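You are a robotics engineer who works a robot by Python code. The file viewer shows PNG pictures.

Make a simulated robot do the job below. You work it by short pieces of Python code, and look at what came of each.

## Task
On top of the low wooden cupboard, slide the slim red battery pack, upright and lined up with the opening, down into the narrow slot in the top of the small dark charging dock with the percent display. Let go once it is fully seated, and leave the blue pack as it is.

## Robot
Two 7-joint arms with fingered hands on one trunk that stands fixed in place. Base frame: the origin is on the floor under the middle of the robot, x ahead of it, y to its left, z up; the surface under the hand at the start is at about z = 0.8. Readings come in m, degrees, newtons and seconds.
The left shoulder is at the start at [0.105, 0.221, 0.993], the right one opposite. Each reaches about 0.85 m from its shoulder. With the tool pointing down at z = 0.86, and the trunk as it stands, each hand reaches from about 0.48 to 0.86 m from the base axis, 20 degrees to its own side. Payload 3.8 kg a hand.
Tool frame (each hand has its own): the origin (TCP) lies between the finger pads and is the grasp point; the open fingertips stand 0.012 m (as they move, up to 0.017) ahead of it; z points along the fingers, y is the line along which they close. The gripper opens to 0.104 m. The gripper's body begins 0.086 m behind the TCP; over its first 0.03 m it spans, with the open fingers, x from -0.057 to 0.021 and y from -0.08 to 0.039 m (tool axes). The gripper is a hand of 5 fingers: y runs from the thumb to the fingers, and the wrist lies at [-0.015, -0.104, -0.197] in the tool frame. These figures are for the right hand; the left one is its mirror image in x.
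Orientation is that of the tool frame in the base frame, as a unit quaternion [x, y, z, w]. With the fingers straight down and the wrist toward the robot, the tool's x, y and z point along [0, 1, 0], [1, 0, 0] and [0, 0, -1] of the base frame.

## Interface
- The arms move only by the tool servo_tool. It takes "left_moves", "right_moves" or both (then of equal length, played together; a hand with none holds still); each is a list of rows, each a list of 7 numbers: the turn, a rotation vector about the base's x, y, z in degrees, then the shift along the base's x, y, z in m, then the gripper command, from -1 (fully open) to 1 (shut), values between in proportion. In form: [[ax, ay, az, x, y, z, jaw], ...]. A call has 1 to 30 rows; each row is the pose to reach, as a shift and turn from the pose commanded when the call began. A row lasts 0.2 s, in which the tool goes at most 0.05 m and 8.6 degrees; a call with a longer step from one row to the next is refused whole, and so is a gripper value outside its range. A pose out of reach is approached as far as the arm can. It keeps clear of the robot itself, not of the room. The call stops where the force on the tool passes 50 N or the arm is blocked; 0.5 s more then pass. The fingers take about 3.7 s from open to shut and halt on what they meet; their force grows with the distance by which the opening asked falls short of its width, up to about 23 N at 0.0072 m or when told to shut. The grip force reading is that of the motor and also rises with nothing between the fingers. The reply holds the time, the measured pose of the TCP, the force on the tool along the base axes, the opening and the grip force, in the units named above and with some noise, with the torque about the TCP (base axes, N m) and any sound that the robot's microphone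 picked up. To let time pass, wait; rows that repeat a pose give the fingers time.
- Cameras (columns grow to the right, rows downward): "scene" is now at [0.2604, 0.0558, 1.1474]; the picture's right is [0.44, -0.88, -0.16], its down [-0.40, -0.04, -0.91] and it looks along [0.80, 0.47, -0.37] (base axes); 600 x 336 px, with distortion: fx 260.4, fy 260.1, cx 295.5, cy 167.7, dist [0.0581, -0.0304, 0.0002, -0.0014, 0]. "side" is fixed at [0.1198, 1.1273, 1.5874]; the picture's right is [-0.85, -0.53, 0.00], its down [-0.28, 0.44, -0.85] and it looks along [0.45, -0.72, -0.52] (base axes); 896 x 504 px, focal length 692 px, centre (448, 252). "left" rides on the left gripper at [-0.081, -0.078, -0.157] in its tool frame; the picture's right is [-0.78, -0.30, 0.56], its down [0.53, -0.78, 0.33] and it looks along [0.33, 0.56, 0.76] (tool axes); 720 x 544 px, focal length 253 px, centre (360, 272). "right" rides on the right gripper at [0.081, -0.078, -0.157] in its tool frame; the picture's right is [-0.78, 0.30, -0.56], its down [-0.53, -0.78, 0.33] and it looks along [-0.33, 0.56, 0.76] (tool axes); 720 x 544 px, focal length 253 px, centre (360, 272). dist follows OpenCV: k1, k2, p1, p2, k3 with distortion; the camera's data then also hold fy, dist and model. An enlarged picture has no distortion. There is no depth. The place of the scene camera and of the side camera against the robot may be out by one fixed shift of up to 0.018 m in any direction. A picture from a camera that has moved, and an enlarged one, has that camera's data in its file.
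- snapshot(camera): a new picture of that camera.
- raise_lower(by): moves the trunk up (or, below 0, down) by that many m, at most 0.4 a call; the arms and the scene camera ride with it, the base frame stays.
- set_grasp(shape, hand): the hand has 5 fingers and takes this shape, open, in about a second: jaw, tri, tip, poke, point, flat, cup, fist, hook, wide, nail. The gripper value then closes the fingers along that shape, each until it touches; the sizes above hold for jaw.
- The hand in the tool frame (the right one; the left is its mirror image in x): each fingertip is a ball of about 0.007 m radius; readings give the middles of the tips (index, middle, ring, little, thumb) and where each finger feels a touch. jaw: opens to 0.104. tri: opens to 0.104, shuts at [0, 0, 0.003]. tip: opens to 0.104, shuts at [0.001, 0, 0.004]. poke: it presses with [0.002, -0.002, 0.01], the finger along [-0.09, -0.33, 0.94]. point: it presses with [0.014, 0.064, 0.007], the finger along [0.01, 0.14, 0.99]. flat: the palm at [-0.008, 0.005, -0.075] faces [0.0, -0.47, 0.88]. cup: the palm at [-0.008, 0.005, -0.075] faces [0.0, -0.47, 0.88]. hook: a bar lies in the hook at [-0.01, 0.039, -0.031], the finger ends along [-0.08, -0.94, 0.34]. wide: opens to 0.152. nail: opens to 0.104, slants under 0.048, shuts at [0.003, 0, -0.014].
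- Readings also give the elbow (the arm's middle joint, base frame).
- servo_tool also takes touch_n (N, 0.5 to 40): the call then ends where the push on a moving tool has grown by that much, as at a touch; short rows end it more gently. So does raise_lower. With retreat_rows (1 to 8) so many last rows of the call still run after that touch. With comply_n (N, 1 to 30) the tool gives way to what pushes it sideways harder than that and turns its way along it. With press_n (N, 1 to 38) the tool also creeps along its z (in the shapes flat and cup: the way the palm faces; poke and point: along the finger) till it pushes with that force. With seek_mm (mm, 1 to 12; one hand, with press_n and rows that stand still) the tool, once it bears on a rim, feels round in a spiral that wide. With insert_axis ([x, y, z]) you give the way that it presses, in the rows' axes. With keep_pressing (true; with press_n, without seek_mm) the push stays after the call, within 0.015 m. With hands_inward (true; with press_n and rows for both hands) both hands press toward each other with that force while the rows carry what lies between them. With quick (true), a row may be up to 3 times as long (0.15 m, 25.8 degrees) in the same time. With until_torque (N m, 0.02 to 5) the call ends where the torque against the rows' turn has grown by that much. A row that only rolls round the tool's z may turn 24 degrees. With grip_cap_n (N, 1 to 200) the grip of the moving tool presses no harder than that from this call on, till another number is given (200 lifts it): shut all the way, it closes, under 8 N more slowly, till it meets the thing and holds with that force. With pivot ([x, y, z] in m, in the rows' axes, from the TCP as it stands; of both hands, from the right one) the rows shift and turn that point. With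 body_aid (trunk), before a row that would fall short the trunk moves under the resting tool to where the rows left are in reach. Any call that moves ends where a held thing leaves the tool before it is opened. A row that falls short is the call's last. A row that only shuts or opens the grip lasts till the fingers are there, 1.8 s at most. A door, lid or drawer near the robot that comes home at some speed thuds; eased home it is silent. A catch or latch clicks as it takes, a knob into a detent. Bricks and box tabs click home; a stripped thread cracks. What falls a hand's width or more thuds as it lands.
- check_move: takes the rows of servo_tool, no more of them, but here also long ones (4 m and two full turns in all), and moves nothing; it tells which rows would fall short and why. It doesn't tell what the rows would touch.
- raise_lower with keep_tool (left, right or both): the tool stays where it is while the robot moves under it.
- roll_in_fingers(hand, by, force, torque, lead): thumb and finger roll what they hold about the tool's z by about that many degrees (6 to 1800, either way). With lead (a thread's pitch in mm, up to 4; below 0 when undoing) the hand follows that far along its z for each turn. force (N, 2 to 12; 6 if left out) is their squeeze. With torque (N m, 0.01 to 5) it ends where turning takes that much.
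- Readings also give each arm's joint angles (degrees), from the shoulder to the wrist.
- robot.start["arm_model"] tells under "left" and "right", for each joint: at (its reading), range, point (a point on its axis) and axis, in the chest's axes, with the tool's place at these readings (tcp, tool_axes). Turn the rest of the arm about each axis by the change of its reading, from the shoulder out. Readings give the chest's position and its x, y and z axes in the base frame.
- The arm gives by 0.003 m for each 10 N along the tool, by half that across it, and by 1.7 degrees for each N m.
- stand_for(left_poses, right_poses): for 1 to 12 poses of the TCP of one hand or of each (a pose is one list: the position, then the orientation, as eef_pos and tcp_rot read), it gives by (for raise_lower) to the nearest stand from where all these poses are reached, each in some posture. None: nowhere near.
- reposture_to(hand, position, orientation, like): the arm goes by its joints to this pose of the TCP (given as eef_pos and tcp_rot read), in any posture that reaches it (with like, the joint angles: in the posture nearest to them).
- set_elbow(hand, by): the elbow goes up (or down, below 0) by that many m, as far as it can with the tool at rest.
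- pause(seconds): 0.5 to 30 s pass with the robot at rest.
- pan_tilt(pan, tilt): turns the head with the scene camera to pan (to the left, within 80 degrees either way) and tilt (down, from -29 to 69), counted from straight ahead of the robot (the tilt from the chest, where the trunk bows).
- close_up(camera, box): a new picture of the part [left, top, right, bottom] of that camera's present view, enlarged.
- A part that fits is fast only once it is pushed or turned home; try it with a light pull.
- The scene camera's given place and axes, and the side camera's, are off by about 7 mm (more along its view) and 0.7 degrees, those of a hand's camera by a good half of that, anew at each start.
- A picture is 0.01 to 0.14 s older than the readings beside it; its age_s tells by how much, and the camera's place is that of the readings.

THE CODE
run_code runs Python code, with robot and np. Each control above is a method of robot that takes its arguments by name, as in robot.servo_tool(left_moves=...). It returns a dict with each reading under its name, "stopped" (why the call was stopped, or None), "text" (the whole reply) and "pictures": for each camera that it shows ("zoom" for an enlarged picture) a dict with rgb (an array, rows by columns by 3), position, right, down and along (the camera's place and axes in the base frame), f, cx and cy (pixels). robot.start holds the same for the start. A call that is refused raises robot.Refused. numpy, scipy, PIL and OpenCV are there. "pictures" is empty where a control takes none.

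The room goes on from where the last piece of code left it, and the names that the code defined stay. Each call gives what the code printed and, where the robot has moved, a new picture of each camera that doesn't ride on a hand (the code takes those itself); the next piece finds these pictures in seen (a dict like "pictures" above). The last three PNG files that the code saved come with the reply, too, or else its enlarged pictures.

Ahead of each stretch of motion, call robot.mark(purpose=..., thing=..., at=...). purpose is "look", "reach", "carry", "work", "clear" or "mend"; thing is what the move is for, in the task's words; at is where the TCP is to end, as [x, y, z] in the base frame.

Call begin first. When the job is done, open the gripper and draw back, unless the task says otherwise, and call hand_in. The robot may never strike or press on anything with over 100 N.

Request:
begin()

```text
The code runs in /workdir/runs/start0.
time_s: 0.0
left_eef_pos: [0.3784, 0.3908, 1.1365]
left_tcp_rot: [0.707, 0.707, 0.0, -0.001]
left_contact_force: [-0.1, -0.2, -0.7]
left_moment: [-0.03, -0.01, -0.01]
left_gripper_width: 0.1037
left_finger_force: 0.0
left_shape: jaw
left_fingertips: [[-0.0061, 0.0579, 0.0029], [0.0105, 0.0588, 0.0039], [0.0281, 0.0593, -0.0001], [0.0429, 0.0568, -0.0186], [-0.0002, -0.0596, 0.0012]]
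left_joint angles: [36.6, 100.6, 42.5, 105.4, 106.2, -108.1, 23.7]
left_elbow: [0.1048, 0.5037, 1.0709]
right_eef_pos: [0.578, 0.0138, 1.137]
right_tcp_rot: [0.707, 0.707, -0.001, 0.0]
right_contact_force: [-0.3, -0.3, -0.1]
right_moment: [-0.01, 0.01, 0.0]
right_gripper_width: 0.1037
right_finger_force: 0.1
right_shape: jaw
right_fingertips: [[0.0059, 0.0582, 0.0027], [-0.0108, 0.0591, 0.0037], [-0.0284, 0.059, -0.0004], [-0.0429, 0.057, -0.0191], [-0.0001, -0.0594, 0.0012]]
right_joint angles: [138.7, 9.6, -68.3, 67.7, -105.5, 105.5, -125.6]
right_elbow: [0.3528, -0.2399, 1.1417]
trunk travel left (down, up): [-0.093, 0.363]
chest position: [0.0679, 0.0004, 1.0051]
chest axes: [[0.9418, 0.0, -0.3362], [0.0, 1.0, -0.0001], [0.3362, 0.0001, 0.9418]]
head pan, tilt: [28.2, 4.8]
at 0 s; pictures: scene, side
```

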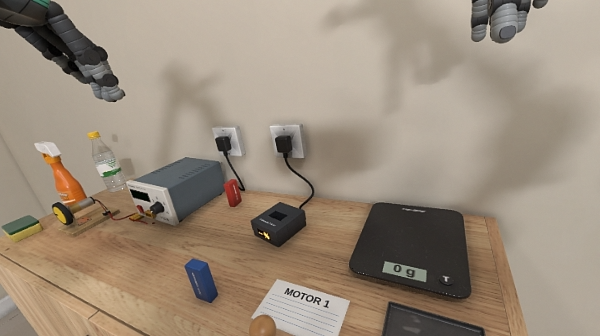

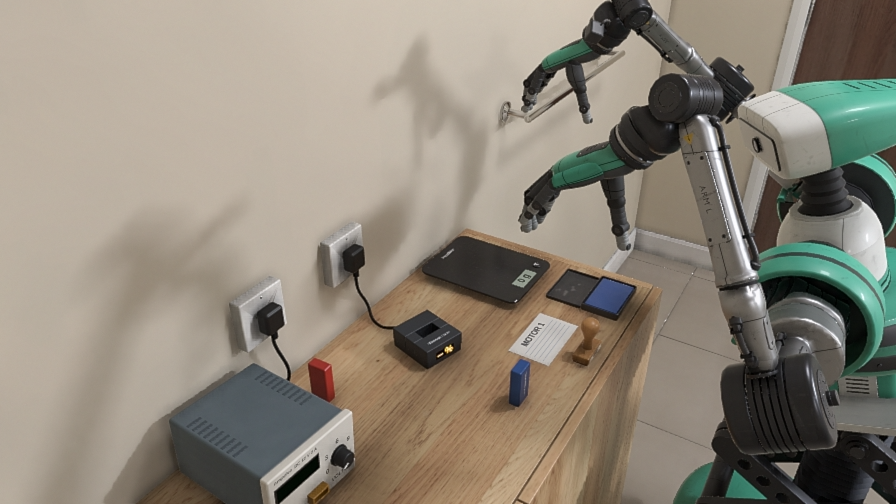

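```python
from PIL import Image
import json
print(robot.start.keys())
P0=robot.start['pictures']
for k,v in P0.items(): print(k,{a:b for a,b in v.items() if a!='rgb'})
def save(p,n): Image.fromarray(np.asarray(p['rgb']).astype(np.uint8)).save(n)
z1=robot.close_up(camera='scene',box=[210,165,330,255]); 
z2=robot.close_up(camera='side',box=[380,295,480,375])
z3=robot.close_up(camera='side',box=[280,340,370,415])
for z,n in((z1,'a'),(z2,'b'),(z3,'c')):
    p=z['pictures']['zoom']; save(p,n+'.png'); print({a:b for a,b in p.items() if a!='rgb'},p['rgb'].shape)
```

```text
dict_keys(['stopped', 'text', 'time_s', 'left_eef_pos', 'left_tcp_rot', 'left_contact_force', 'left_moment', 'left_gripper_width', 'left_finger_force', 'left_shape', 'left_fingertips', 'left_joint angles', 'left_elbow', 'right_eef_pos', 'right_tcp_rot', 'right_contact_force', 'right_moment', 'right_gripper_width', 'right_finger_force', 'right_shape', 'right_fingertips', 'right_joint angles', 'right_elbow', 'trunk travel left (down, up)', 'chest position', 'chest axes', 'head pan, tilt', 'pictures', 'arm_model'])
scene {'position': array([0.2604, 0.0558, 1.1474]), 'right': array([ 0.4445, -0.8816, -0.1586]), 'down': array([-0.4047, -0.0397, -0.9136]), 'along': array([ 0.7991,  0.4703, -0.3744]), 'f': 260.4, 'cx': 295.5, 'cy': 167.7, 'fy': 260.1, 'dist': array([ 0.0581, -0.0304,  0.0002, -0.0014,  0.    ]), 'model': 'radial', 'age_s': 0.052}
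right {'position': array([0.5005, 0.0958, 1.2923]), 'right': array([ 0.2964, -0.776 ,  0.5568]), 'down': array([-0.7774, -0.5347, -0.3314]), 'along': array([ 0.5549, -0.3346, -0.7617]), 'f': 253.0, 'cx': 360.0, 'cy': 272.0, 'age_s': 0.023}
left {'position': array([0.3001, 0.3116, 1.2933]), 'right': array([-0.2958, -0.7768, -0.556 ]), 'down': array([-0.7773,  0.5341, -0.3327]), 'along': array([ 0.5553,  0.3338, -0.7617]), 'f': 253.0, 'cx': 360.0, 'cy': 272.0, 'age_s': 0.043}
side {'position': array([0.1198, 1.1273, 1.5874]), 'right': array([-0.8475, -0.5309,  0.    ]), 'down': array([-0.2761,  0.4407, -0.8541]), 'along': array([ 0.4534, -0.7238, -0.5201]), 'f': 692.4, 'cx': 448.0, 'cy': 252.0, 'age_s': 0.023}
{'position': array([0.2604, 0.0558, 1.1474]), 'right': array([ 0.4445, -0.8816, -0.1586]), 'down': array([-0.4047, -0.0397, -0.9136]), 'along': array([ 0.7991,  0.4703, -0.3744]), 'f': 965.6, 'cx': 393.3, 'cy': 9.9, 'age_s': 0.052} (332, 600, 3)
{'position': array([0.1198, 1.1273, 1.5874]), 'right': array([-0.8475, -0.5309,  0.    ]), 'down': array([-0.2761,  0.4407, -0.8541]), 'along': array([ 0.4534, -0.7238, -0.5201]), 'f': 4361.9, 'cx': 561.4, 'cy': -270.9, 'age_s': 0.023} (504, 896, 3)
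{'position': array([0.1198, 1.1273, 1.5874]), 'right': array([-0.8475, -0.5309,  0.    ]), 'down': array([-0.2761,  0.4407, -0.8541]), 'along': array([ 0.4534, -0.7238, -0.5201]), 'f': 4652.7, 'cx': 1274.6, 'cy': -591.4, 'age_s': 0.023} (504, 896, 3)
at 0 s; pictures: a.png, b.png, c.png
```

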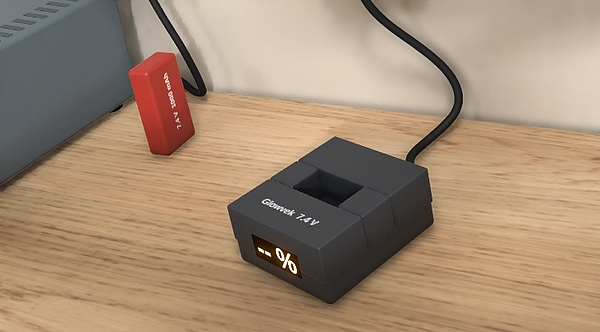

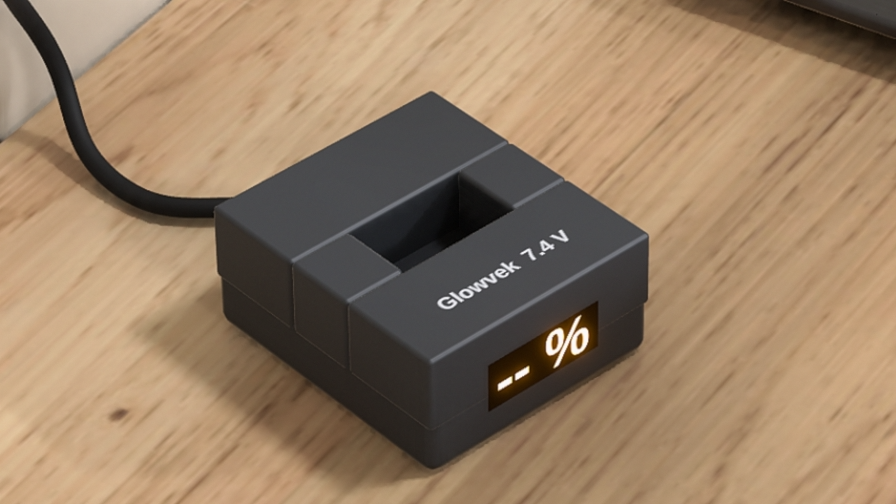

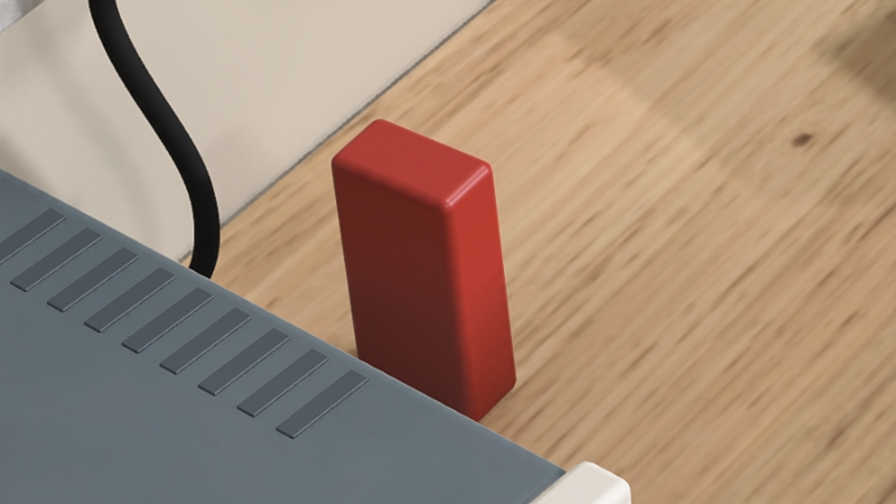

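```python
Z={'sc1':z1['pictures']['zoom'],'sd_dock':z2['pictures']['zoom'],'sd_pack':z3['pictures']['zoom']}
l=robot.snapshot(camera='left')['pictures']['left']; r=robot.snapshot(camera='right')['pictures']['right']
save(l,'a.png'); save(r,'b.png')
print(robot.start['arm_model'])
```

```text
{'left': {'at': [36.55, 100.6, 42.48, 105.44, 106.18, -108.12, 23.66], 'range': [[-66.0, 170.0], [-23.0, 147.0], [-147.0, 147.0], [2.0, 144.0], [-164.0, 164.0], [-115.0, 115.0], [-172.0, 172.0]], 'point': [[0.0396, 0.152, 0.0002], [0.0396, 0.221, 0.0002], [0.03, 0.3071, 0.0131], [0.0134, 0.5043, 0.0721], [0.0348, 0.4914, 0.1782], [0.0837, 0.4063, 0.3785], [0.1296, 0.4063, 0.3483]], 'axis': [[0.0, -1.0, -0.0001], [0.8031, 0.0, 0.5958], [0.1096, -0.9829, -0.1478], [0.9743, 0.1357, -0.1799], [-0.219, 0.3814, -0.8981], [-0.2204, -0.916, -0.3353], [-0.8353, -0.0003, 0.5498]], 'slides': [False, False, False, False, False, False, False], 'tcp': [0.2483, 0.3913, 0.2279], 'tool_axes': [[-0.0003, 1.0, 0.0001], [0.9418, 0.0002, 0.3362], [0.3362, 0.0002, -0.9418]]}, 'right': {'at': [138.68, 9.65, -68.29, 67.69, -105.47, 105.5, -125.57], 'range': [[-66.0, 170.0], [-23.0, 147.0], [-147.0, 147.0], [2.0, 144.0], [-164.0, 164.0], [-115.0, 115.0], [-172.0, 172.0]], 'point': [[0.0396, -0.1522, 0.0002], [0.0396, -0.2212, 0.0001], [0.0966, -0.2359, 0.065], [0.2244, -0.2431, 0.2271], [0.2531, -0.1757, 0.3079], [0.2721, -0.0009, 0.4451], [0.318, -0.0009, 0.4149]], 'axis': [[0.0, -1.0, -0.0001], [0.7513, 0.0001, -0.66], [0.6507, -0.1676, 0.7406], [-0.7389, -0.3648, 0.5666], [0.0849, 0.7837, 0.6153], [-0.4472, 0.5818, -0.6793], [0.8353, 0.0002, -0.5498]], 'slides': [False, False, False, False, False, False, False], 'tcp': [0.4367, 0.0141, 0.2945], 'tool_axes': [[-0.0001, 1.0, 0.0001], [0.9418, 0.0001, 0.3363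], [0.3363, 0.0002, -0.9418]]}}
at 0 s; pictures: a.png, b.png
```

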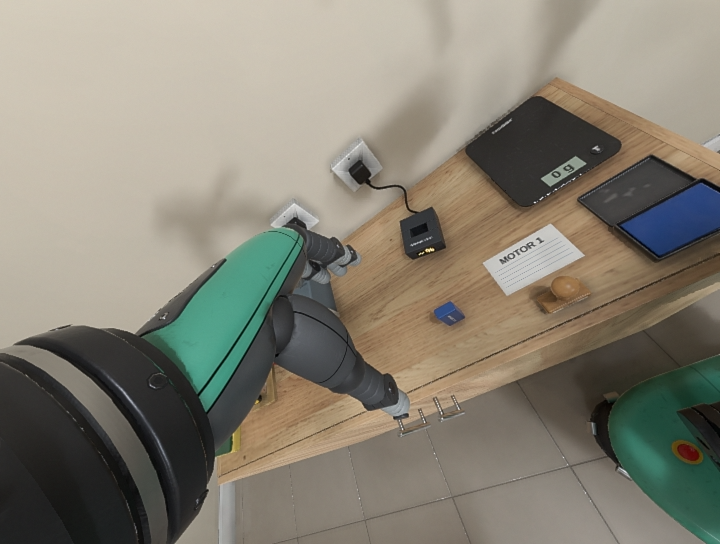

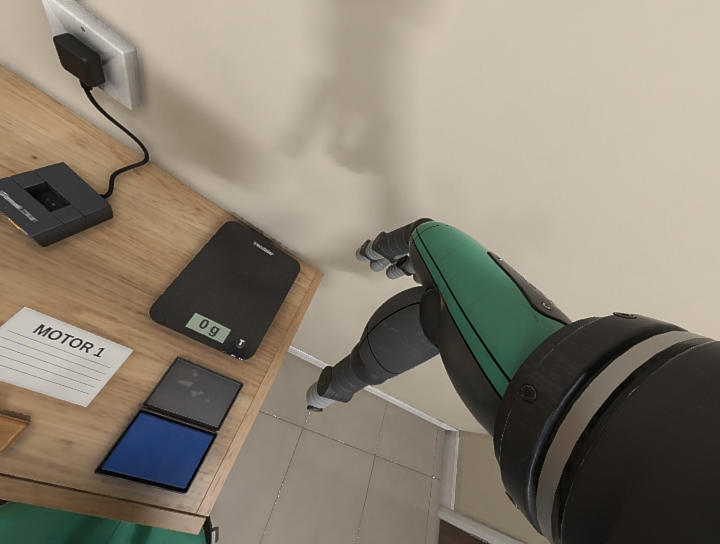

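```python
def zoom(cam,box,n):
    p=robot.close_up(camera=cam,box=box)['pictures']['zoom']; save(p,n+'.png'); print(cam,{a:b for a,b in p.items() if a!='rgb'},p['rgb'].shape); return p
Z['l_dock']=zoom('left',[375,195,475,270],'a')
Z['r_dock']=zoom('right',[0,155,128,251],'b')
Z['sc_dock']=zoom('scene',[235,197,325,252],'c')
```

```text
left {'position': array([0.3001, 0.3116, 1.2933]), 'right': array([-0.2958, -0.7768, -0.556 ]), 'down': array([-0.7773,  0.5341, -0.3327]), 'along': array([ 0.5553,  0.3338, -0.7617]), 'f': 1821.5, 'cx': -108.0, 'cy': 556.4, 'age_s': 0.043} (544, 720, 3)
right {'position': array([0.5005, 0.0958, 1.2923]), 'right': array([ 0.2964, -0.776 ,  0.5568]), 'down': array([-0.7774, -0.5347, -0.3314]), 'along': array([ 0.5549, -0.3346, -0.7617]), 'f': 1423.1, 'cx': 2025.0, 'cy': 660.1, 'age_s': 0.023} (544, 720, 3)
scene {'position': array([0.2604, 0.0558, 1.1474]), 'right': array([ 0.4445, -0.8816, -0.1586]), 'down': array([-0.4047, -0.0397, -0.9136]), 'along': array([ 0.7991,  0.4703, -0.3744]), 'f': 1580.0, 'cx': 393.2, 'cy': -177.1, 'age_s': 0.052} (332, 600, 3)
at 0 s; pictures: a.png, b.png, c.png
```

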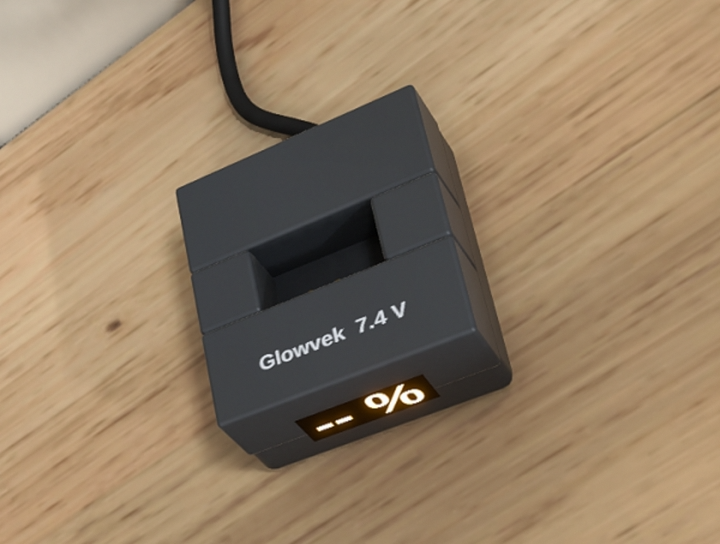

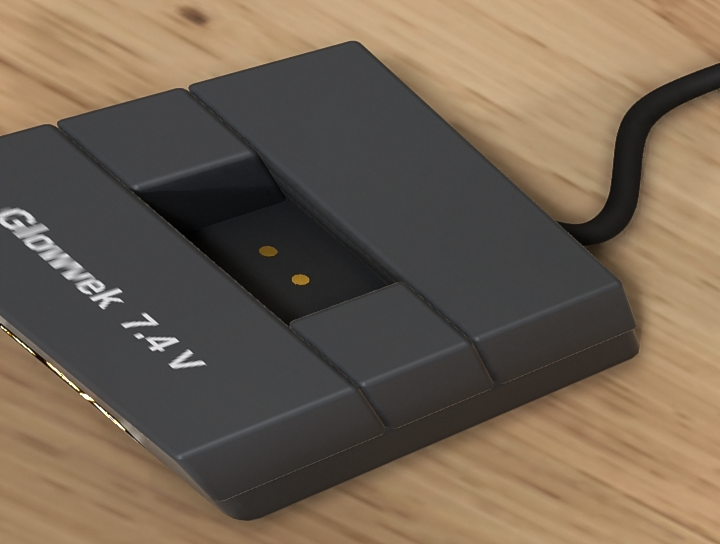

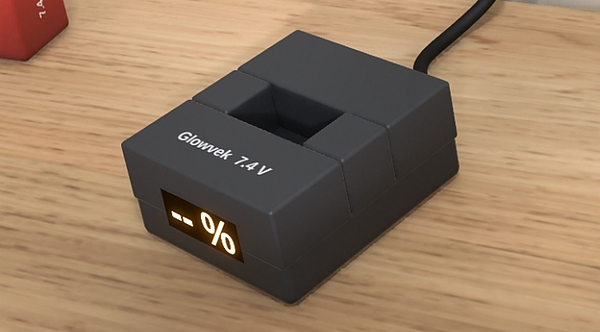

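```python
from scipy.spatial.transform import Rotation as Rot
from scipy.optimize import least_squares
np.set_printoptions(precision=4,suppress=True)
def ray(p,uv):
    d=np.array(p['along'])+np.array(p['right'])*(uv[0]-p['cx'])/p['f']+np.array(p['down'])*(uv[1]-p['cy'])/p['f']
    return np.array(p['position']),d/np.linalg.norm(d)
def tri(obs):
    A=np.zeros((3,3));b=np.zeros(3);R=[]
    for p,uv in obs:
        o,d=ray(p,uv);M=np.eye(3)-np.outer(d,d);A+=M;b+=M@o;R.append((o,M))
    x=np.linalg.solve(A,b);return x,np.array([np.linalg.norm(M@(x-o)) for o,M in R])
def proj(p,X):
    d=np.array(X)-p['position'];z=d@p['along'];return np.stack([p['cx']+p['f']*(d@p['right'])/z,p['cy']+p['f']*(d@p['down'])/z],-1)
def onz(p,uv,z):
    o,d=ray(p,uv);return o+d*(z-o[2])/d[2]
O={'l_dock':dict(BL=(176,190),BR=(413,85),FR=(476,330),FL=(218,425),sBL=(250,250),sBR=(371,198),sFR=(385,261),sFL=(263,311),knot=(113,325)),
'r_dock':dict(BL=(357,41),BR=(620,282),FR=(179,459),sBL=(254,151),sBR=(401,283),sFR=(290,323),sFL=(133,189),knot=(191,16)),
'sc_dock':dict(BL=(297,30),BR=(448,83),FR=(272,213),FL=(121,142),sBL=(270,84),sBR=(346,112),sFR=(307,141),sFL=(229,112)),
'sd_dock':dict(BL=(216,207),BR=(432,91),FR=(649,233),FL=(431,362),sBL=(351,236),sBR=(461,172),sFR=(514,207),sFL=(402,272),knot=(118,415))}
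for k in O['l_dock']:
    print(k,*tri([(Z[c],O[c][k]) for c in O if k in O[c]]), '| hands', *(tri([(Z[c],O[c][k]) for c in ('l_dock','r_dock')]) if k in O['r_dock'] else ''))
```

```text
BL [0.6929 0.3732 0.8518] [0.0128 0.0041 0.0048 0.0115] | hands [0.6879 0.3752 0.8452] [0.0054 0.0054]
BR [0.6714 0.2985 0.8528] [0.013  0.0041 0.0043 0.0119] | hands [0.6666 0.3005 0.8458] [0.0059 0.0059]
FR [0.5873 0.3211 0.8541] [0.0127 0.0028 0.0047 0.01  ] | hands [0.5835 0.3241 0.8448] [0.0056 0.0056]
FL [0.6103 0.3952 0.8516] [0.013  0.0044 0.0088] | hands
sBL [0.6557 0.3632 0.8523] [0.0126 0.004  0.005  0.0104] | hands [0.6506 0.3651 0.8465] [0.0058 0.0058]
sBR [0.6447 0.3253 0.8534] [0.0124 0.0036 0.0048 0.0108] | hands [0.6403 0.3276 0.846 ] [0.0052 0.0052]
sFR [0.6244 0.3307 0.8536] [0.0132 0.0035 0.0061 0.0103] | hands [0.6204 0.3342 0.8441] [0.0055 0.0055]
sFL [0.6351 0.3687 0.8524] [0.0133 0.004  0.0057 0.0106] | hands [0.6299 0.3712 0.8453] [0.006 0.006]
knot [0.6918 0.4212 0.8125] [0.0114 0.0028 0.0124] | hands [0.6868 0.4209 0.8087] [0.0055 0.0055]
at 0 s; pictures: none, as the robot has not moved
```

```python
Z['sc_pack']=zoom('scene',[200,172,270,212],'a')
Z['sd_lh']=zoom('side',[500,160,660,260],'b')
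Z['l_f']=zoom('left',[280,215,400,305],'c')
```

```text
scene {'position': array([0.2604, 0.0558, 1.1474]), 'right': array([ 0.4445, -0.8816, -0.1586]), 'down': array([-0.4047, -0.0397, -0.9136]), 'along': array([ 0.7991,  0.4703, -0.3744]), 'f': 2159.3, 'cx': 797.8, 'cy': -35.3, 'age_s': 0.052} (332, 600, 3)
side {'position': array([0.1198, 1.1273, 1.5874]), 'right': array([-0.8475, -0.5309,  0.    ]), 'down': array([-0.2761,  0.4407, -0.8541]), 'along': array([ 0.4534, -0.7238, -0.5201]), 'f': 3489.5, 'cx': -217.3, 'cy': 463.7, 'age_s': 0.023} (504, 896, 3)
left {'position': array([0.3001, 0.3116, 1.2933]), 'right': array([-0.2958, -0.7768, -0.556 ]), 'down': array([-0.7773,  0.5341, -0.3327]), 'along': array([ 0.5553,  0.3338, -0.7617]), 'f': 1517.9, 'cx': 480.0, 'cy': 344.0, 'age_s': 0.043} (544, 720, 3)
at 0 s; pictures: a.png, b.png, c.png
```

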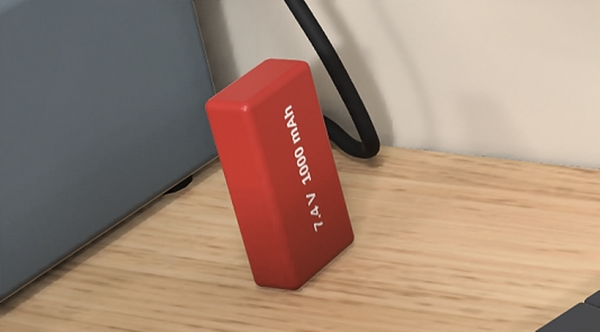

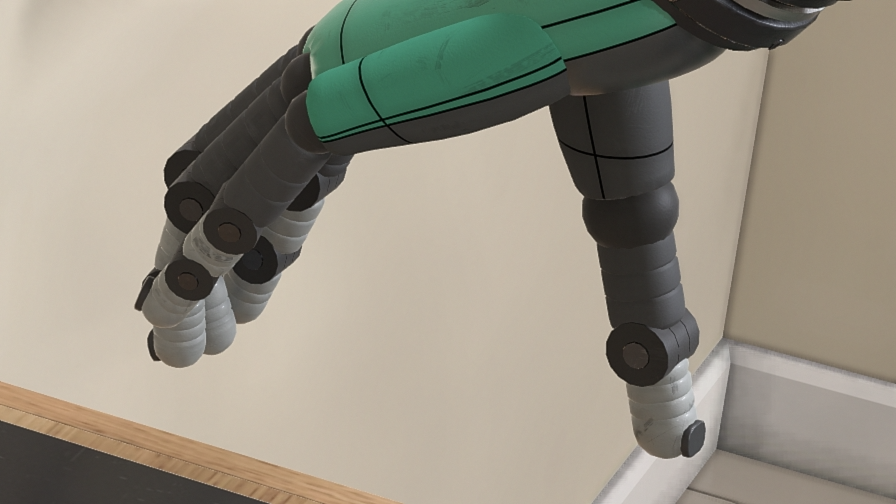

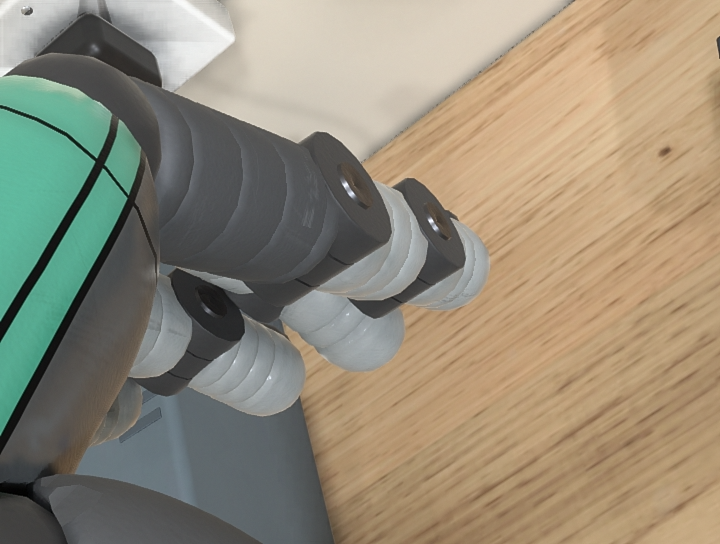

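```python
O['sc_pack']=dict(pFL=(204,103),pFR=(247,109),pBR=(309,62),pBL=(269,58),qFL=(256,286),qFR=(296,291),qBR=(354,239))
O['sd_pack']=dict(pBL=(332,160),pBR=(381,119),pFR=(493,166),pFL=(448,209),qFR=(517,385),knot=(802,140))
for k in ('pFL','pFR','pBR','pBL','qFR'):
    print(k,*tri([(Z[c],O[c][k]) for c in O if k in O[c]]))
Z['l_card']=zoom('left',[470,210,600,308],'a')
Z['r_card']=zoom('right',[0,295,160,415],'b')
Z['sd_card']=zoom('side',[480,305,620,385],'c')
```

```text
pFL [0.7073 0.5423 0.8814] [0.0012 0.0012]
pFR [0.7083 0.5252 0.8807] [0.0017 0.0017]
pBR [0.7411 0.5265 0.8809] [0.0017 0.0017]
pBL [0.741  0.5435 0.8811] [0.0015 0.0015]
qFR [0.7077 0.526  0.8141] [0.0016 0.0016]
left {'position': array([0.3001, 0.3116, 1.2933]), 'right': array([-0.2958, -0.7768, -0.556 ]), 'down': array([-0.7773,  0.5341, -0.3327]), 'along': array([ 0.5553,  0.3338, -0.7617]), 'f': 1401.2, 'cx': -609.2, 'cy': 344.0, 'age_s': 0.043} (544, 720, 3)
right {'position': array([0.5005, 0.0958, 1.2923]), 'right': array([ 0.2964, -0.776 ,  0.5568]), 'down': array([-0.7774, -0.5347, -0.3314]), 'along': array([ 0.5549, -0.3346, -0.7617]), 'f': 1138.5, 'cx': 1620.0, 'cy': -101.5, 'age_s': 0.023} (544, 720, 3)
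side {'position': array([0.1198, 1.1273, 1.5874]), 'right': array([-0.8475, -0.5309,  0.    ]), 'down': array([-0.2761,  0.4407, -0.8541]), 'along': array([ 0.4534, -0.7238, -0.5201]), 'f': 4361.9, 'cx': -194.6, 'cy': -333.9, 'age_s': 0.023} (504, 896, 3)
at 0 s; pictures: a.png, b.png, c.png
```

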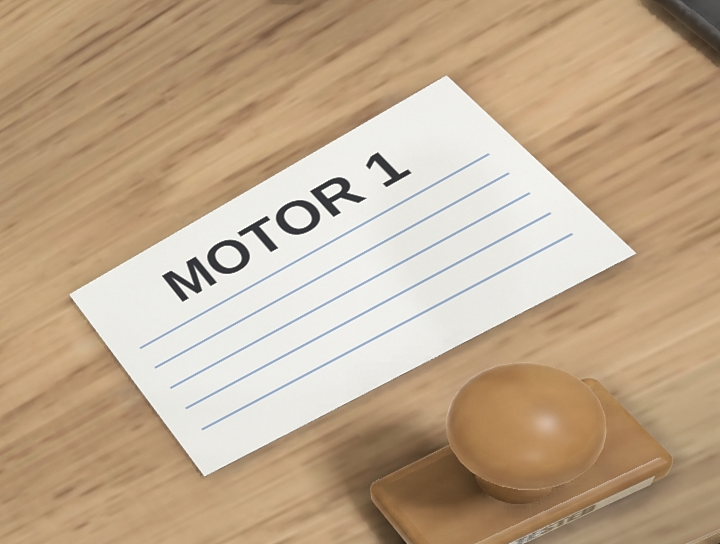

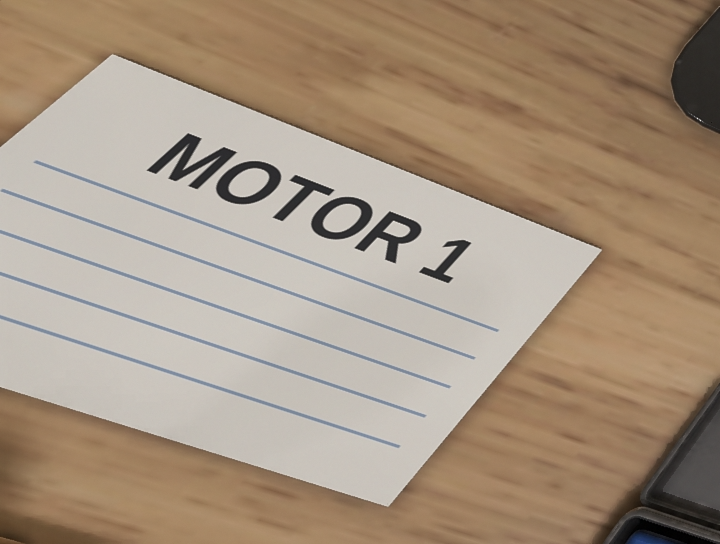

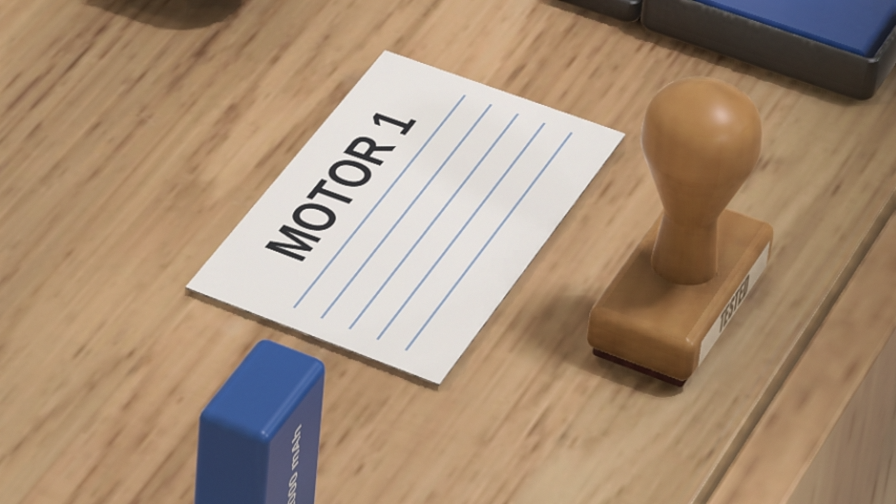

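```python
Z['sc_card']=zoom('scene',[240,226,440,336],'a')
Z['l_sc']=zoom('left',[500,110,680,246],'b')
Z['r_sc']=zoom('right',[140,270,300,390],'c')
```

```text
scene {'position': array([0.2604, 0.0558, 1.1474]), 'right': array([ 0.4445, -0.8816, -0.1586]), 'down': array([-0.4047, -0.0397, -0.9136]), 'along': array([ 0.7991,  0.4703, -0.3744]), 'f': 790.6, 'cx': 167.2, 'cy': -172.4, 'age_s': 0.052} (332, 600, 3)
left {'position': array([0.3001, 0.3116, 1.2933]), 'right': array([-0.2958, -0.7768, -0.556 ]), 'down': array([-0.7773,  0.5341, -0.3327]), 'along': array([ 0.5553,  0.3338, -0.7617]), 'f': 1012.0, 'cx': -560.0, 'cy': 648.0, 'age_s': 0.043} (544, 720, 3)
right {'position': array([0.5005, 0.0958, 1.2923]), 'right': array([ 0.2964, -0.776 ,  0.5568]), 'down': array([-0.7774, -0.5347, -0.3314]), 'along': array([ 0.5549, -0.3346, -0.7617]), 'f': 1138.5, 'cx': 990.0, 'cy': 11.0, 'age_s': 0.023} (544, 720, 3)
at 0 s; pictures: a.png, b.png, c.png
```

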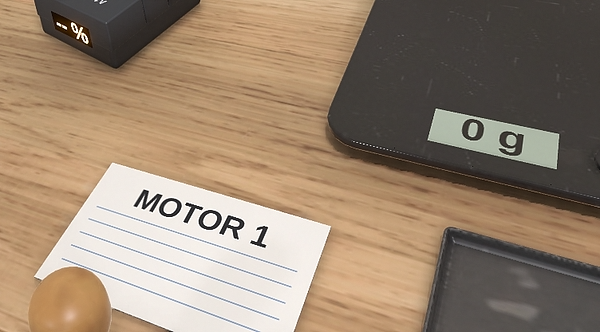

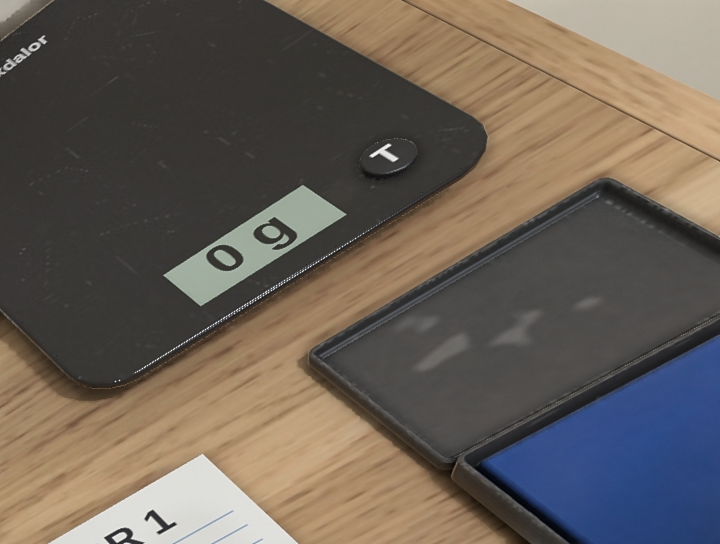

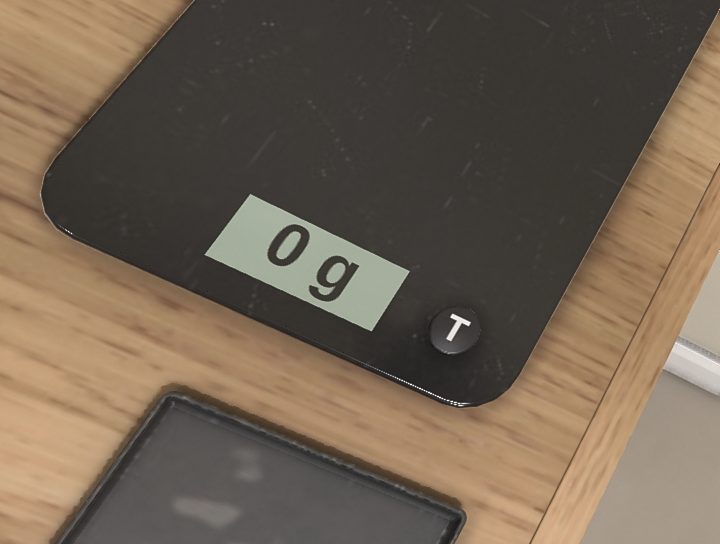

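```python
Z['sd_sc']=zoom('side',[490,245,640,330],'a')
Z['sd_rh']=zoom('side',[490,55,630,135],'b')
Z['l_th']=zoom('left',[340,360,440,435],'c')
```

```text
side {'position': array([0.1198, 1.1273, 1.5874]), 'right': array([-0.8475, -0.5309,  0.    ]), 'down': array([-0.2761,  0.4407, -0.8541]), 'along': array([ 0.4534, -0.7238, -0.5201]), 'f': 4105.3, 'cx': -245.7, 'cy': 41.5, 'age_s': 0.023} (504, 896, 3)
side {'position': array([0.1198, 1.1273, 1.5874]), 'right': array([-0.8475, -0.5309,  0.    ]), 'down': array([-0.2761,  0.4407, -0.8541]), 'along': array([ 0.4534, -0.7238, -0.5201]), 'f': 4361.9, 'cx': -257.6, 'cy': 1241.1, 'age_s': 0.023} (504, 896, 3)
left {'position': array([0.3001, 0.3116, 1.2933]), 'right': array([-0.2958, -0.7768, -0.556 ]), 'down': array([-0.7773,  0.5341, -0.3327]), 'along': array([ 0.5553,  0.3338, -0.7617]), 'f': 1821.5, 'cx': 144.0, 'cy': -631.6, 'age_s': 0.043} (544, 720, 3)
at 0 s; pictures: a.png, b.png, c.png
```

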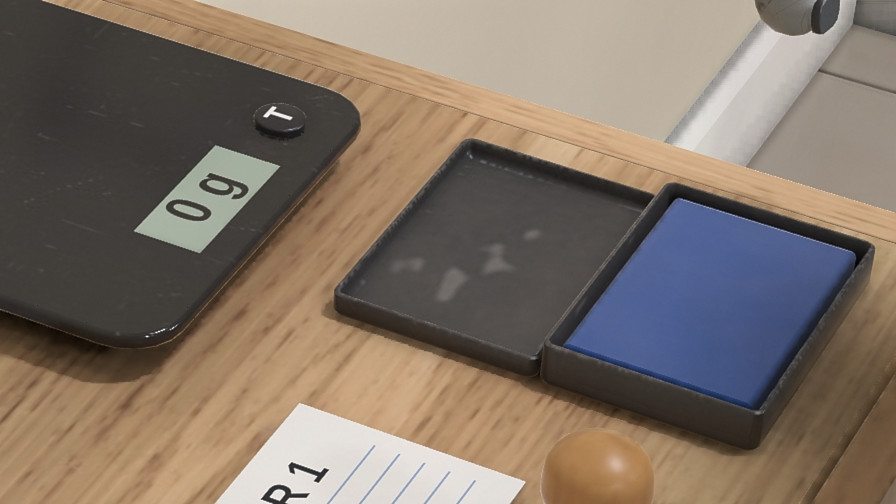

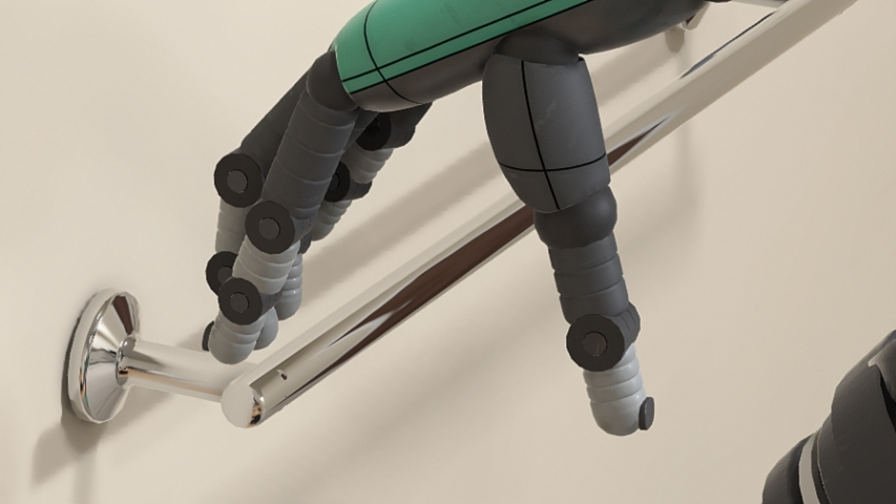

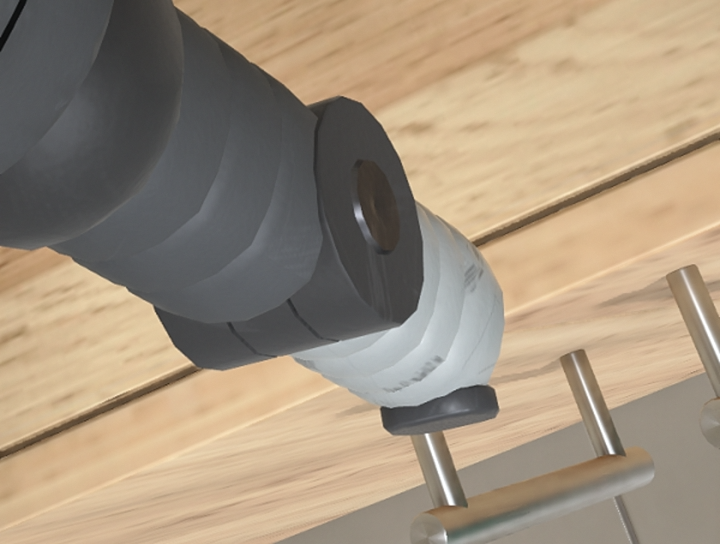

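```python
O['l_card']=dict(c1=(70,294),c2=(447,75),c3=(636,254),c4=(204,476),l1=(141,348),l2=(489,154),l3=(572,234))
O['r_card']=dict(c1=(112,54),c2=(602,250),c3=(388,507),l1=(35,161),l2=(498,330),l3=(400,446))
O['sd_card']=dict(c1=(186,288),c2=(385,50),c3=(625,133),c4=(440,384),l1=(294,307),l2=(465,95),l3=(572,132))
O['sc_card']=dict(c1=(112,163),c2=(331,226),c4=(34,277),l1=(96,206),l2=(298,271),d1=(436,108),d2=(559,133),d3=(557,169),d4=(427,140))
O['l_sc']=dict(d1=(163,274),d2=(304,185),d3=(347,214),d4=(201,306))
O['r_sc']=dict(d1=(250,194),d2=(410,270),d3=(373,331),d4=(205,254))
O['sd_sc']=dict(d1=(134,231),d2=(215,145),d3=(280,166),d4=(200,253))
S=robot.start
def tips(S,h):
    return np.array(S[h+'_eef_pos'])+Rot.from_quat(S[h+'_tcp_rot']).apply(np.array(S[h+'_fingertips']))
TL=tips(S,'left');TR=tips(S,'right')
print(proj(Z['sd_lh'],TL),proj(Z['sd_rh'],TR),proj(Z['l_f'],TL),proj(Z['l_th'],TL),sep='\n')
K=[('sd_lh',TL[4],(661,428)),('sd_lh',TL[2],(179,343)),('sd_lh',TL[1],(212,331)),('sd_rh',TR[4],(616,409)),('sd_rh',TR[0],(231,341)),
('l_f',TL[0],(447,268)),('l_f',TL[1],(362,330)),('l_f',TL[2],(262,374)),('l_th',TL[4],(425,320))]
CAMS=['l','r','sc','sd']
def corr(p,e):
    M=np.array([p['right'],p['down'],p['along']]).T
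    U,_,Vt=np.linalg.svd(M);M=U@Vt
    M2=M@Rot.from_rotvec(e[3:6]).as_matrix()
    q={k:v for k,v in p.items()};q['position']=np.array(p['position'])+M@e[:3];q['right'],q['down'],q['along']=M2.T;return q
def bundle(extra=None):
    names=sorted({k for c in O for k in O[c] if sum(k in O[d] for d in O)>=2})
    X0=np.array([tri([(Z[c],O[c][k]) for c in O if k in O[c]])[0] for k in names])
    def un(x): return {c:x[6*i:6*i+6] for i,c in enumerate(CAMS)},dict(zip(names,x[24:].reshape(-1,3)))
    def res(x,verbose=False):
        E,X=un(x);r=[]
        C={c:corr(Z[c],E[c.split('_')[0]]) for c in set(O)|{k[0] for k in K}}
        for c in O:
            for k,uv in O[c].items():
                if k in X:
                    d=(X[k]-C[c]['position'])@C[c]['along'];e=(proj(C[c],X[k])-uv)*d/C[c]['f'];r+=list(e/0.0005)
                    if verbose and np.abs(e).max()>0.0007: print(c,k,e)
        for c,Xk,uv in K:
            d=(Xk-C[c]['position'])@C[c]['along'];e=(proj(C[c],Xk)-uv)*d/C[c]['f'];r+=list(e/0.0012)
            if verbose: print('tip',c,e)
        for c in CAMS:
            s=(0.003,0.3) if c in 'lr' else (0.011,0.5)
            r+=list(E[c][:3]/s[0])+list(np.degrees(E[c][3:])/s[1])
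        for g in (['c1','c2','c3','c4'],['BL','BR','FR','FL','sBL','sBR','sFR','sFL'],['d1','d2','d3','d4'],['pFL','pFR','pBR','pBL']):
            z=np.array([X[k][2] for k in g]);r+=list((z-z.mean())/0.0005)
        r.append((X['c2'][2]-0.001-X['knot'][2])/0.0007)
        return np.array(r)
    s=least_squares(res,np.r_[np.zeros(24),X0.ravel()],x_scale=0.001,loss='soft_l1')
    res(s.x,True);print('cost',s.cost)
    return un(s.x)
E,X=bundle()
for c in E: print(c,E[c][:3],np.degrees(E[c][3:]))
for k in X: print(k,X[k])
```

```text
[[262.1956 361.0437]
 [231.1894 390.2271]
 [200.2894 405.3765]
 [187.5333 369.3292]
 [686.886  489.9581]]
[[258.276  405.3455]
 [280.5764 390.806 ]
 [307.9229 359.8364]
 [339.5088 286.2121]
 [646.5383 472.6263]]
[[ 423.6598  250.5087]
 [ 341.5227  309.6996]
 [ 238.1581  360.3907]
 [  82.1191  386.2386]
 [ 682.0326 1119.1876]]
[[  76.3911 -743.7908]
 [ -22.1746 -672.761 ]
 [-146.2135 -611.9309]
 [-333.4623 -580.9132]
 [ 386.4417  298.6354]]
l_dock sFR [ 0.0004 -0.001 ]
sc_dock sFR [-0.0012  0.0007]
sc_dock sFL [-0.001   0.0001]
tip sd_lh [ 0.0013 -0.0003]
tip sd_lh [-0.0004  0.0005]
tip sd_lh [-0.0008 -0.0002]
tip sd_rh [ 0.001  -0.0011]
tip sd_rh [-0.0003 -0.0003]
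tip l_f [0.0002 0.0003]
tip l_f [ 0.0007 -0.0003]
tip l_f [0.0003 0.0005]
tip l_th [-0.0006 -0.0003]
cost 24.182857584719862
l [-0.0022 -0.0021 -0.0023] [ 0.16   -0.3478 -0.1268]
r [ 0.0067  0.0044 -0.001 ] [-0.0868  0.2223 -0.0246]
sc [-0.0015  0.0115 -0.0075] [ 0.1189 -0.1825 -0.5263]
sd [0.0021 0.009  0.005 ] [-0.3728  0.2643  0.2186]
BL [0.6939 0.3748 0.8415]
BR [0.6728 0.2991 0.8414]
FL [0.6086 0.3985 0.8418]
FR [0.5877 0.3224 0.8415]
c1 [0.517  0.2836 0.8042]
c2 [0.5171 0.1568 0.8043]
c3 [0.4413 0.1568 0.8043]
c4 [0.4413 0.2835 0.8042]
d1 [0.5949 0.1205 0.8206]
d2 [0.5949 0.0607 0.8207]
d3 [0.5711 0.0604 0.8205]
d4 [0.5709 0.1205 0.8205]
knot [0.694  0.4222 0.8028]
l1 [0.4879 0.2759 0.8046]
l2 [0.4881 0.1644 0.8045]
l3 [0.4548 0.1643 0.8043]
pBL [0.731  0.5463 0.8708]
pBR [0.7311 0.5293 0.8707]
pFL [0.6975 0.5452 0.8708]
pFR [0.6985 0.5281 0.8704]
qFR [0.6985 0.5287 0.803 ]
sBL [0.6563 0.365  0.8414]
sBR [0.6458 0.3265 0.8417]
sFL [0.6354 0.3709 0.8414]
sFR [0.625  0.3322 0.8417]
at 0 s; pictures: none, as the robot has not moved
```

```python
Z['sc_ps']=zoom('scene',[110,115,330,238],'a')
Z['sd_ps']=zoom('side',[130,210,480,504],'b')
```

```text
scene {'position': array([0.2604, 0.0558, 1.1474]), 'right': array([ 0.4445, -0.8816, -0.1586]), 'down': array([-0.4047, -0.0397, -0.9136]), 'along': array([ 0.7991,  0.4703, -0.3744]), 'f': 704.9, 'cx': 498.4, 'cy': 142.2, 'age_s': 0.052} (332, 600, 3)
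side {'position': array([0.1198, 1.1273, 1.5874]), 'right': array([-0.8475, -0.5309,  0.    ]), 'down': array([-0.2761,  0.4407, -0.8541]), 'along': array([ 0.4534, -0.7238, -0.5201]), 'f': 1186.9, 'cx': 693.1, 'cy': 72.0, 'age_s': 0.023} (504, 896, 3)
at 0 s; pictures: a.png, b.png
```

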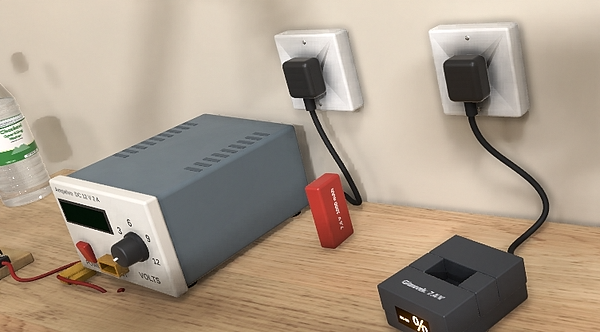

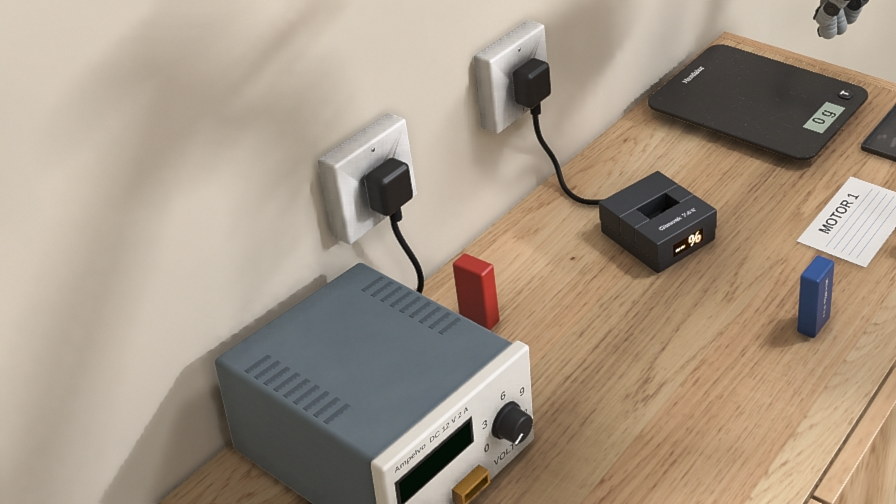

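```python
def C(c): return corr(Z[c],E[c.split('_')[0]])
a,b=C('sc_ps'),C('sd_ps')
for n,u,v in [('ps back right top',(293,126),(359,263)),('ps front right top',(153,199),(527,346)),('ps back left top',(204,114),(216,358)),('screw1',(303,42),(373,149)),('screw2',(467,39),(519,49)),('plug1 front top R',(306,63),(409,166)),('plug1 front bottom',(301,96),(400,207)),('plug1 cable',(310,109),(396,221)),('plug2 front top R',(474,60),(549,64)),('ps knob',(119,255),(517,430))]:
    print(n,*tri([(a,u),(b,v)]))
print('wall',onz(a,(400,206),0.803),onz(a,(580,226),0.803),onz(b,(530,192),0.803))
print('cable1 bottom',onz(a,(357,204),0.806))
print('blue',onz(b,(812,333),0.803),onz(b,(817,267),0.871))
R0=Rot.from_quat([0.70710678,0.70710678,0,0])
def ori(yaw,tilt,pitch=0):
    # tilt about tool y: positive puts the wrist toward tool +x
    return Rot.from_euler('z',yaw,degrees=True)*R0*Rot.from_euler('y',-tilt,degrees=True)*Rot.from_euler('x',pitch,degrees=True)
print(ori(92,25).apply([0.015,-0.104,-0.197]))
for yaw in (92,-88):
  for tilt in (0,15,25,35,45):
    t=tilt if yaw>0 else -tilt
    ps=[list(np.r_[0.7145,0.537,0.857,ori(yaw,t).as_quat()]),list(np.r_[0.70,0.52,0.93,ori(yaw,t).as_quat()]),list(np.r_[0.6406,0.3487,0.92,ori(-15.6,t).as_quat()]),list(np.r_[0.6406,0.3487,0.87,ori(-15.6,t).as_quat()])]
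    print(yaw,t,robot.stand_for(left_poses=ps)['text'])
```

```text
ps back right top [0.7702 0.6155 0.9041] [0.0005 0.0005]
ps front right top [0.5885 0.6168 0.9059] [0.0025 0.0025]
ps back left top [0.7747 0.7593 0.9124] [0.0009 0.0009]
screw1 [0.776  0.5747 0.9964] [0.0007 0.0007]
screw2 [0.7765 0.3797 0.9953] [0.0012 0.0012]
plug1 front top R [0.7545 0.5582 0.9789] [0.0012 0.0012]
plug1 front bottom [0.754  0.5754 0.9451] [0. 0.]
plug1 cable [0.7615 0.5759 0.9275] [0.0004 0.0004]
plug2 front top R [0.7543 0.364  0.9802] [0.0013 0.0013]
ps knob [0.5672 0.6584 0.8588] [0.0011 0.0011]
wall [0.7924 0.5128 0.803 ] [0.7921 0.3004 0.803 ] [0.7971 0.3596 0.803 ]
cable1 bottom [0.7818 0.564  0.806 ]
blue [0.4456 0.3906 0.803 ] [0.4505 0.3788 0.871 ]
[-0.0932 -0.1073  0.1722]
92 0 by: None
92 15 by: 0.0
92 25 by: 0.0
92 35 by: 0.0
92 45 by: 0.0
-88 0 by: None
-88 -15 by: None
-88 -25 by: None
-88 -35 by: None
-88 -45 by: None
at 0 s; pictures: scene, side
```

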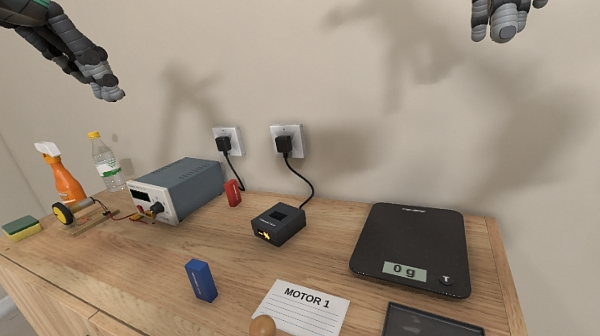

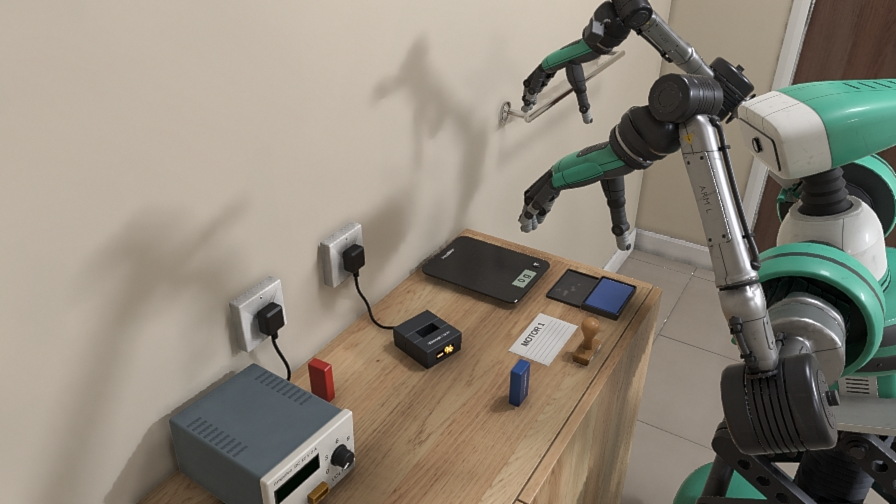

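```python
cp=np.array(S['left_eef_pos']); cR=Rot.from_quat(S['left_tcp_rot'])
def row(p,R,j): return [float(v) for v in np.r_[np.degrees((R*cR.inv()).as_rotvec()),np.array(p)-cp,j]]
for t in (15,20,25,30,40):
    W=[((0.50,0.45,1.07),ori(45,t/2)),((0.675,0.53,0.95),ori(92,t)),((0.7145,0.537,0.857),ori(92,t)),((0.70,0.53,0.92),ori(92,t)),((0.66,0.44,0.94),ori(38,t)),((0.6406,0.3487,0.92),ori(-15.6,t)),((0.6406,0.3487,0.87),ori(-15.6,t))]
    r=robot.check_move(left_moves=[row(p,R,0) for p,R in W]);print(t,r['text'])
print(r.keys())
```

```text
15 every row is in reach
left fingertips at the last pose, as now bent (base frame): [[0.695, 0.327, 0.869], [0.7, 0.343, 0.864], [0.706, 0.359, 0.863], [0.708, 0.379, 0.878], [0.583, 0.365, 0.868]]
20 every row is in reach
left fingertips at the last pose, as now bent (base frame): [[0.695, 0.327, 0.87], [0.7, 0.342, 0.863], [0.705, 0.359, 0.861], [0.708, 0.379, 0.874], [0.583, 0.365, 0.869]]
25 every row is in reach
left fingertips at the last pose, as now bent (base frame): [[0.695, 0.327, 0.87], [0.7, 0.342, 0.862], [0.705, 0.358, 0.859], [0.708, 0.379, 0.87], [0.583, 0.364, 0.869]]
30 every row is in reach
left fingertips at the last pose, as now bent (base frame): [[0.695, 0.327, 0.871], [0.699, 0.341, 0.862], [0.705, 0.357, 0.857], [0.708, 0.379, 0.865], [0.583, 0.364, 0.869]]
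40 every row is in reach
left fingertips at the last pose, as now bent (base frame): [[0.695, 0.328, 0.872], [0.699, 0.339, 0.86], [0.704, 0.354, 0.853], [0.707, 0.378, 0.857], [0.583, 0.364, 0.869]]
dict_keys(['stopped', 'text', 'every row is in reach', 'left fingertips at the last pose, as now bent (base frame)', 'pictures'])
at 0 s; pictures: scene, side
```

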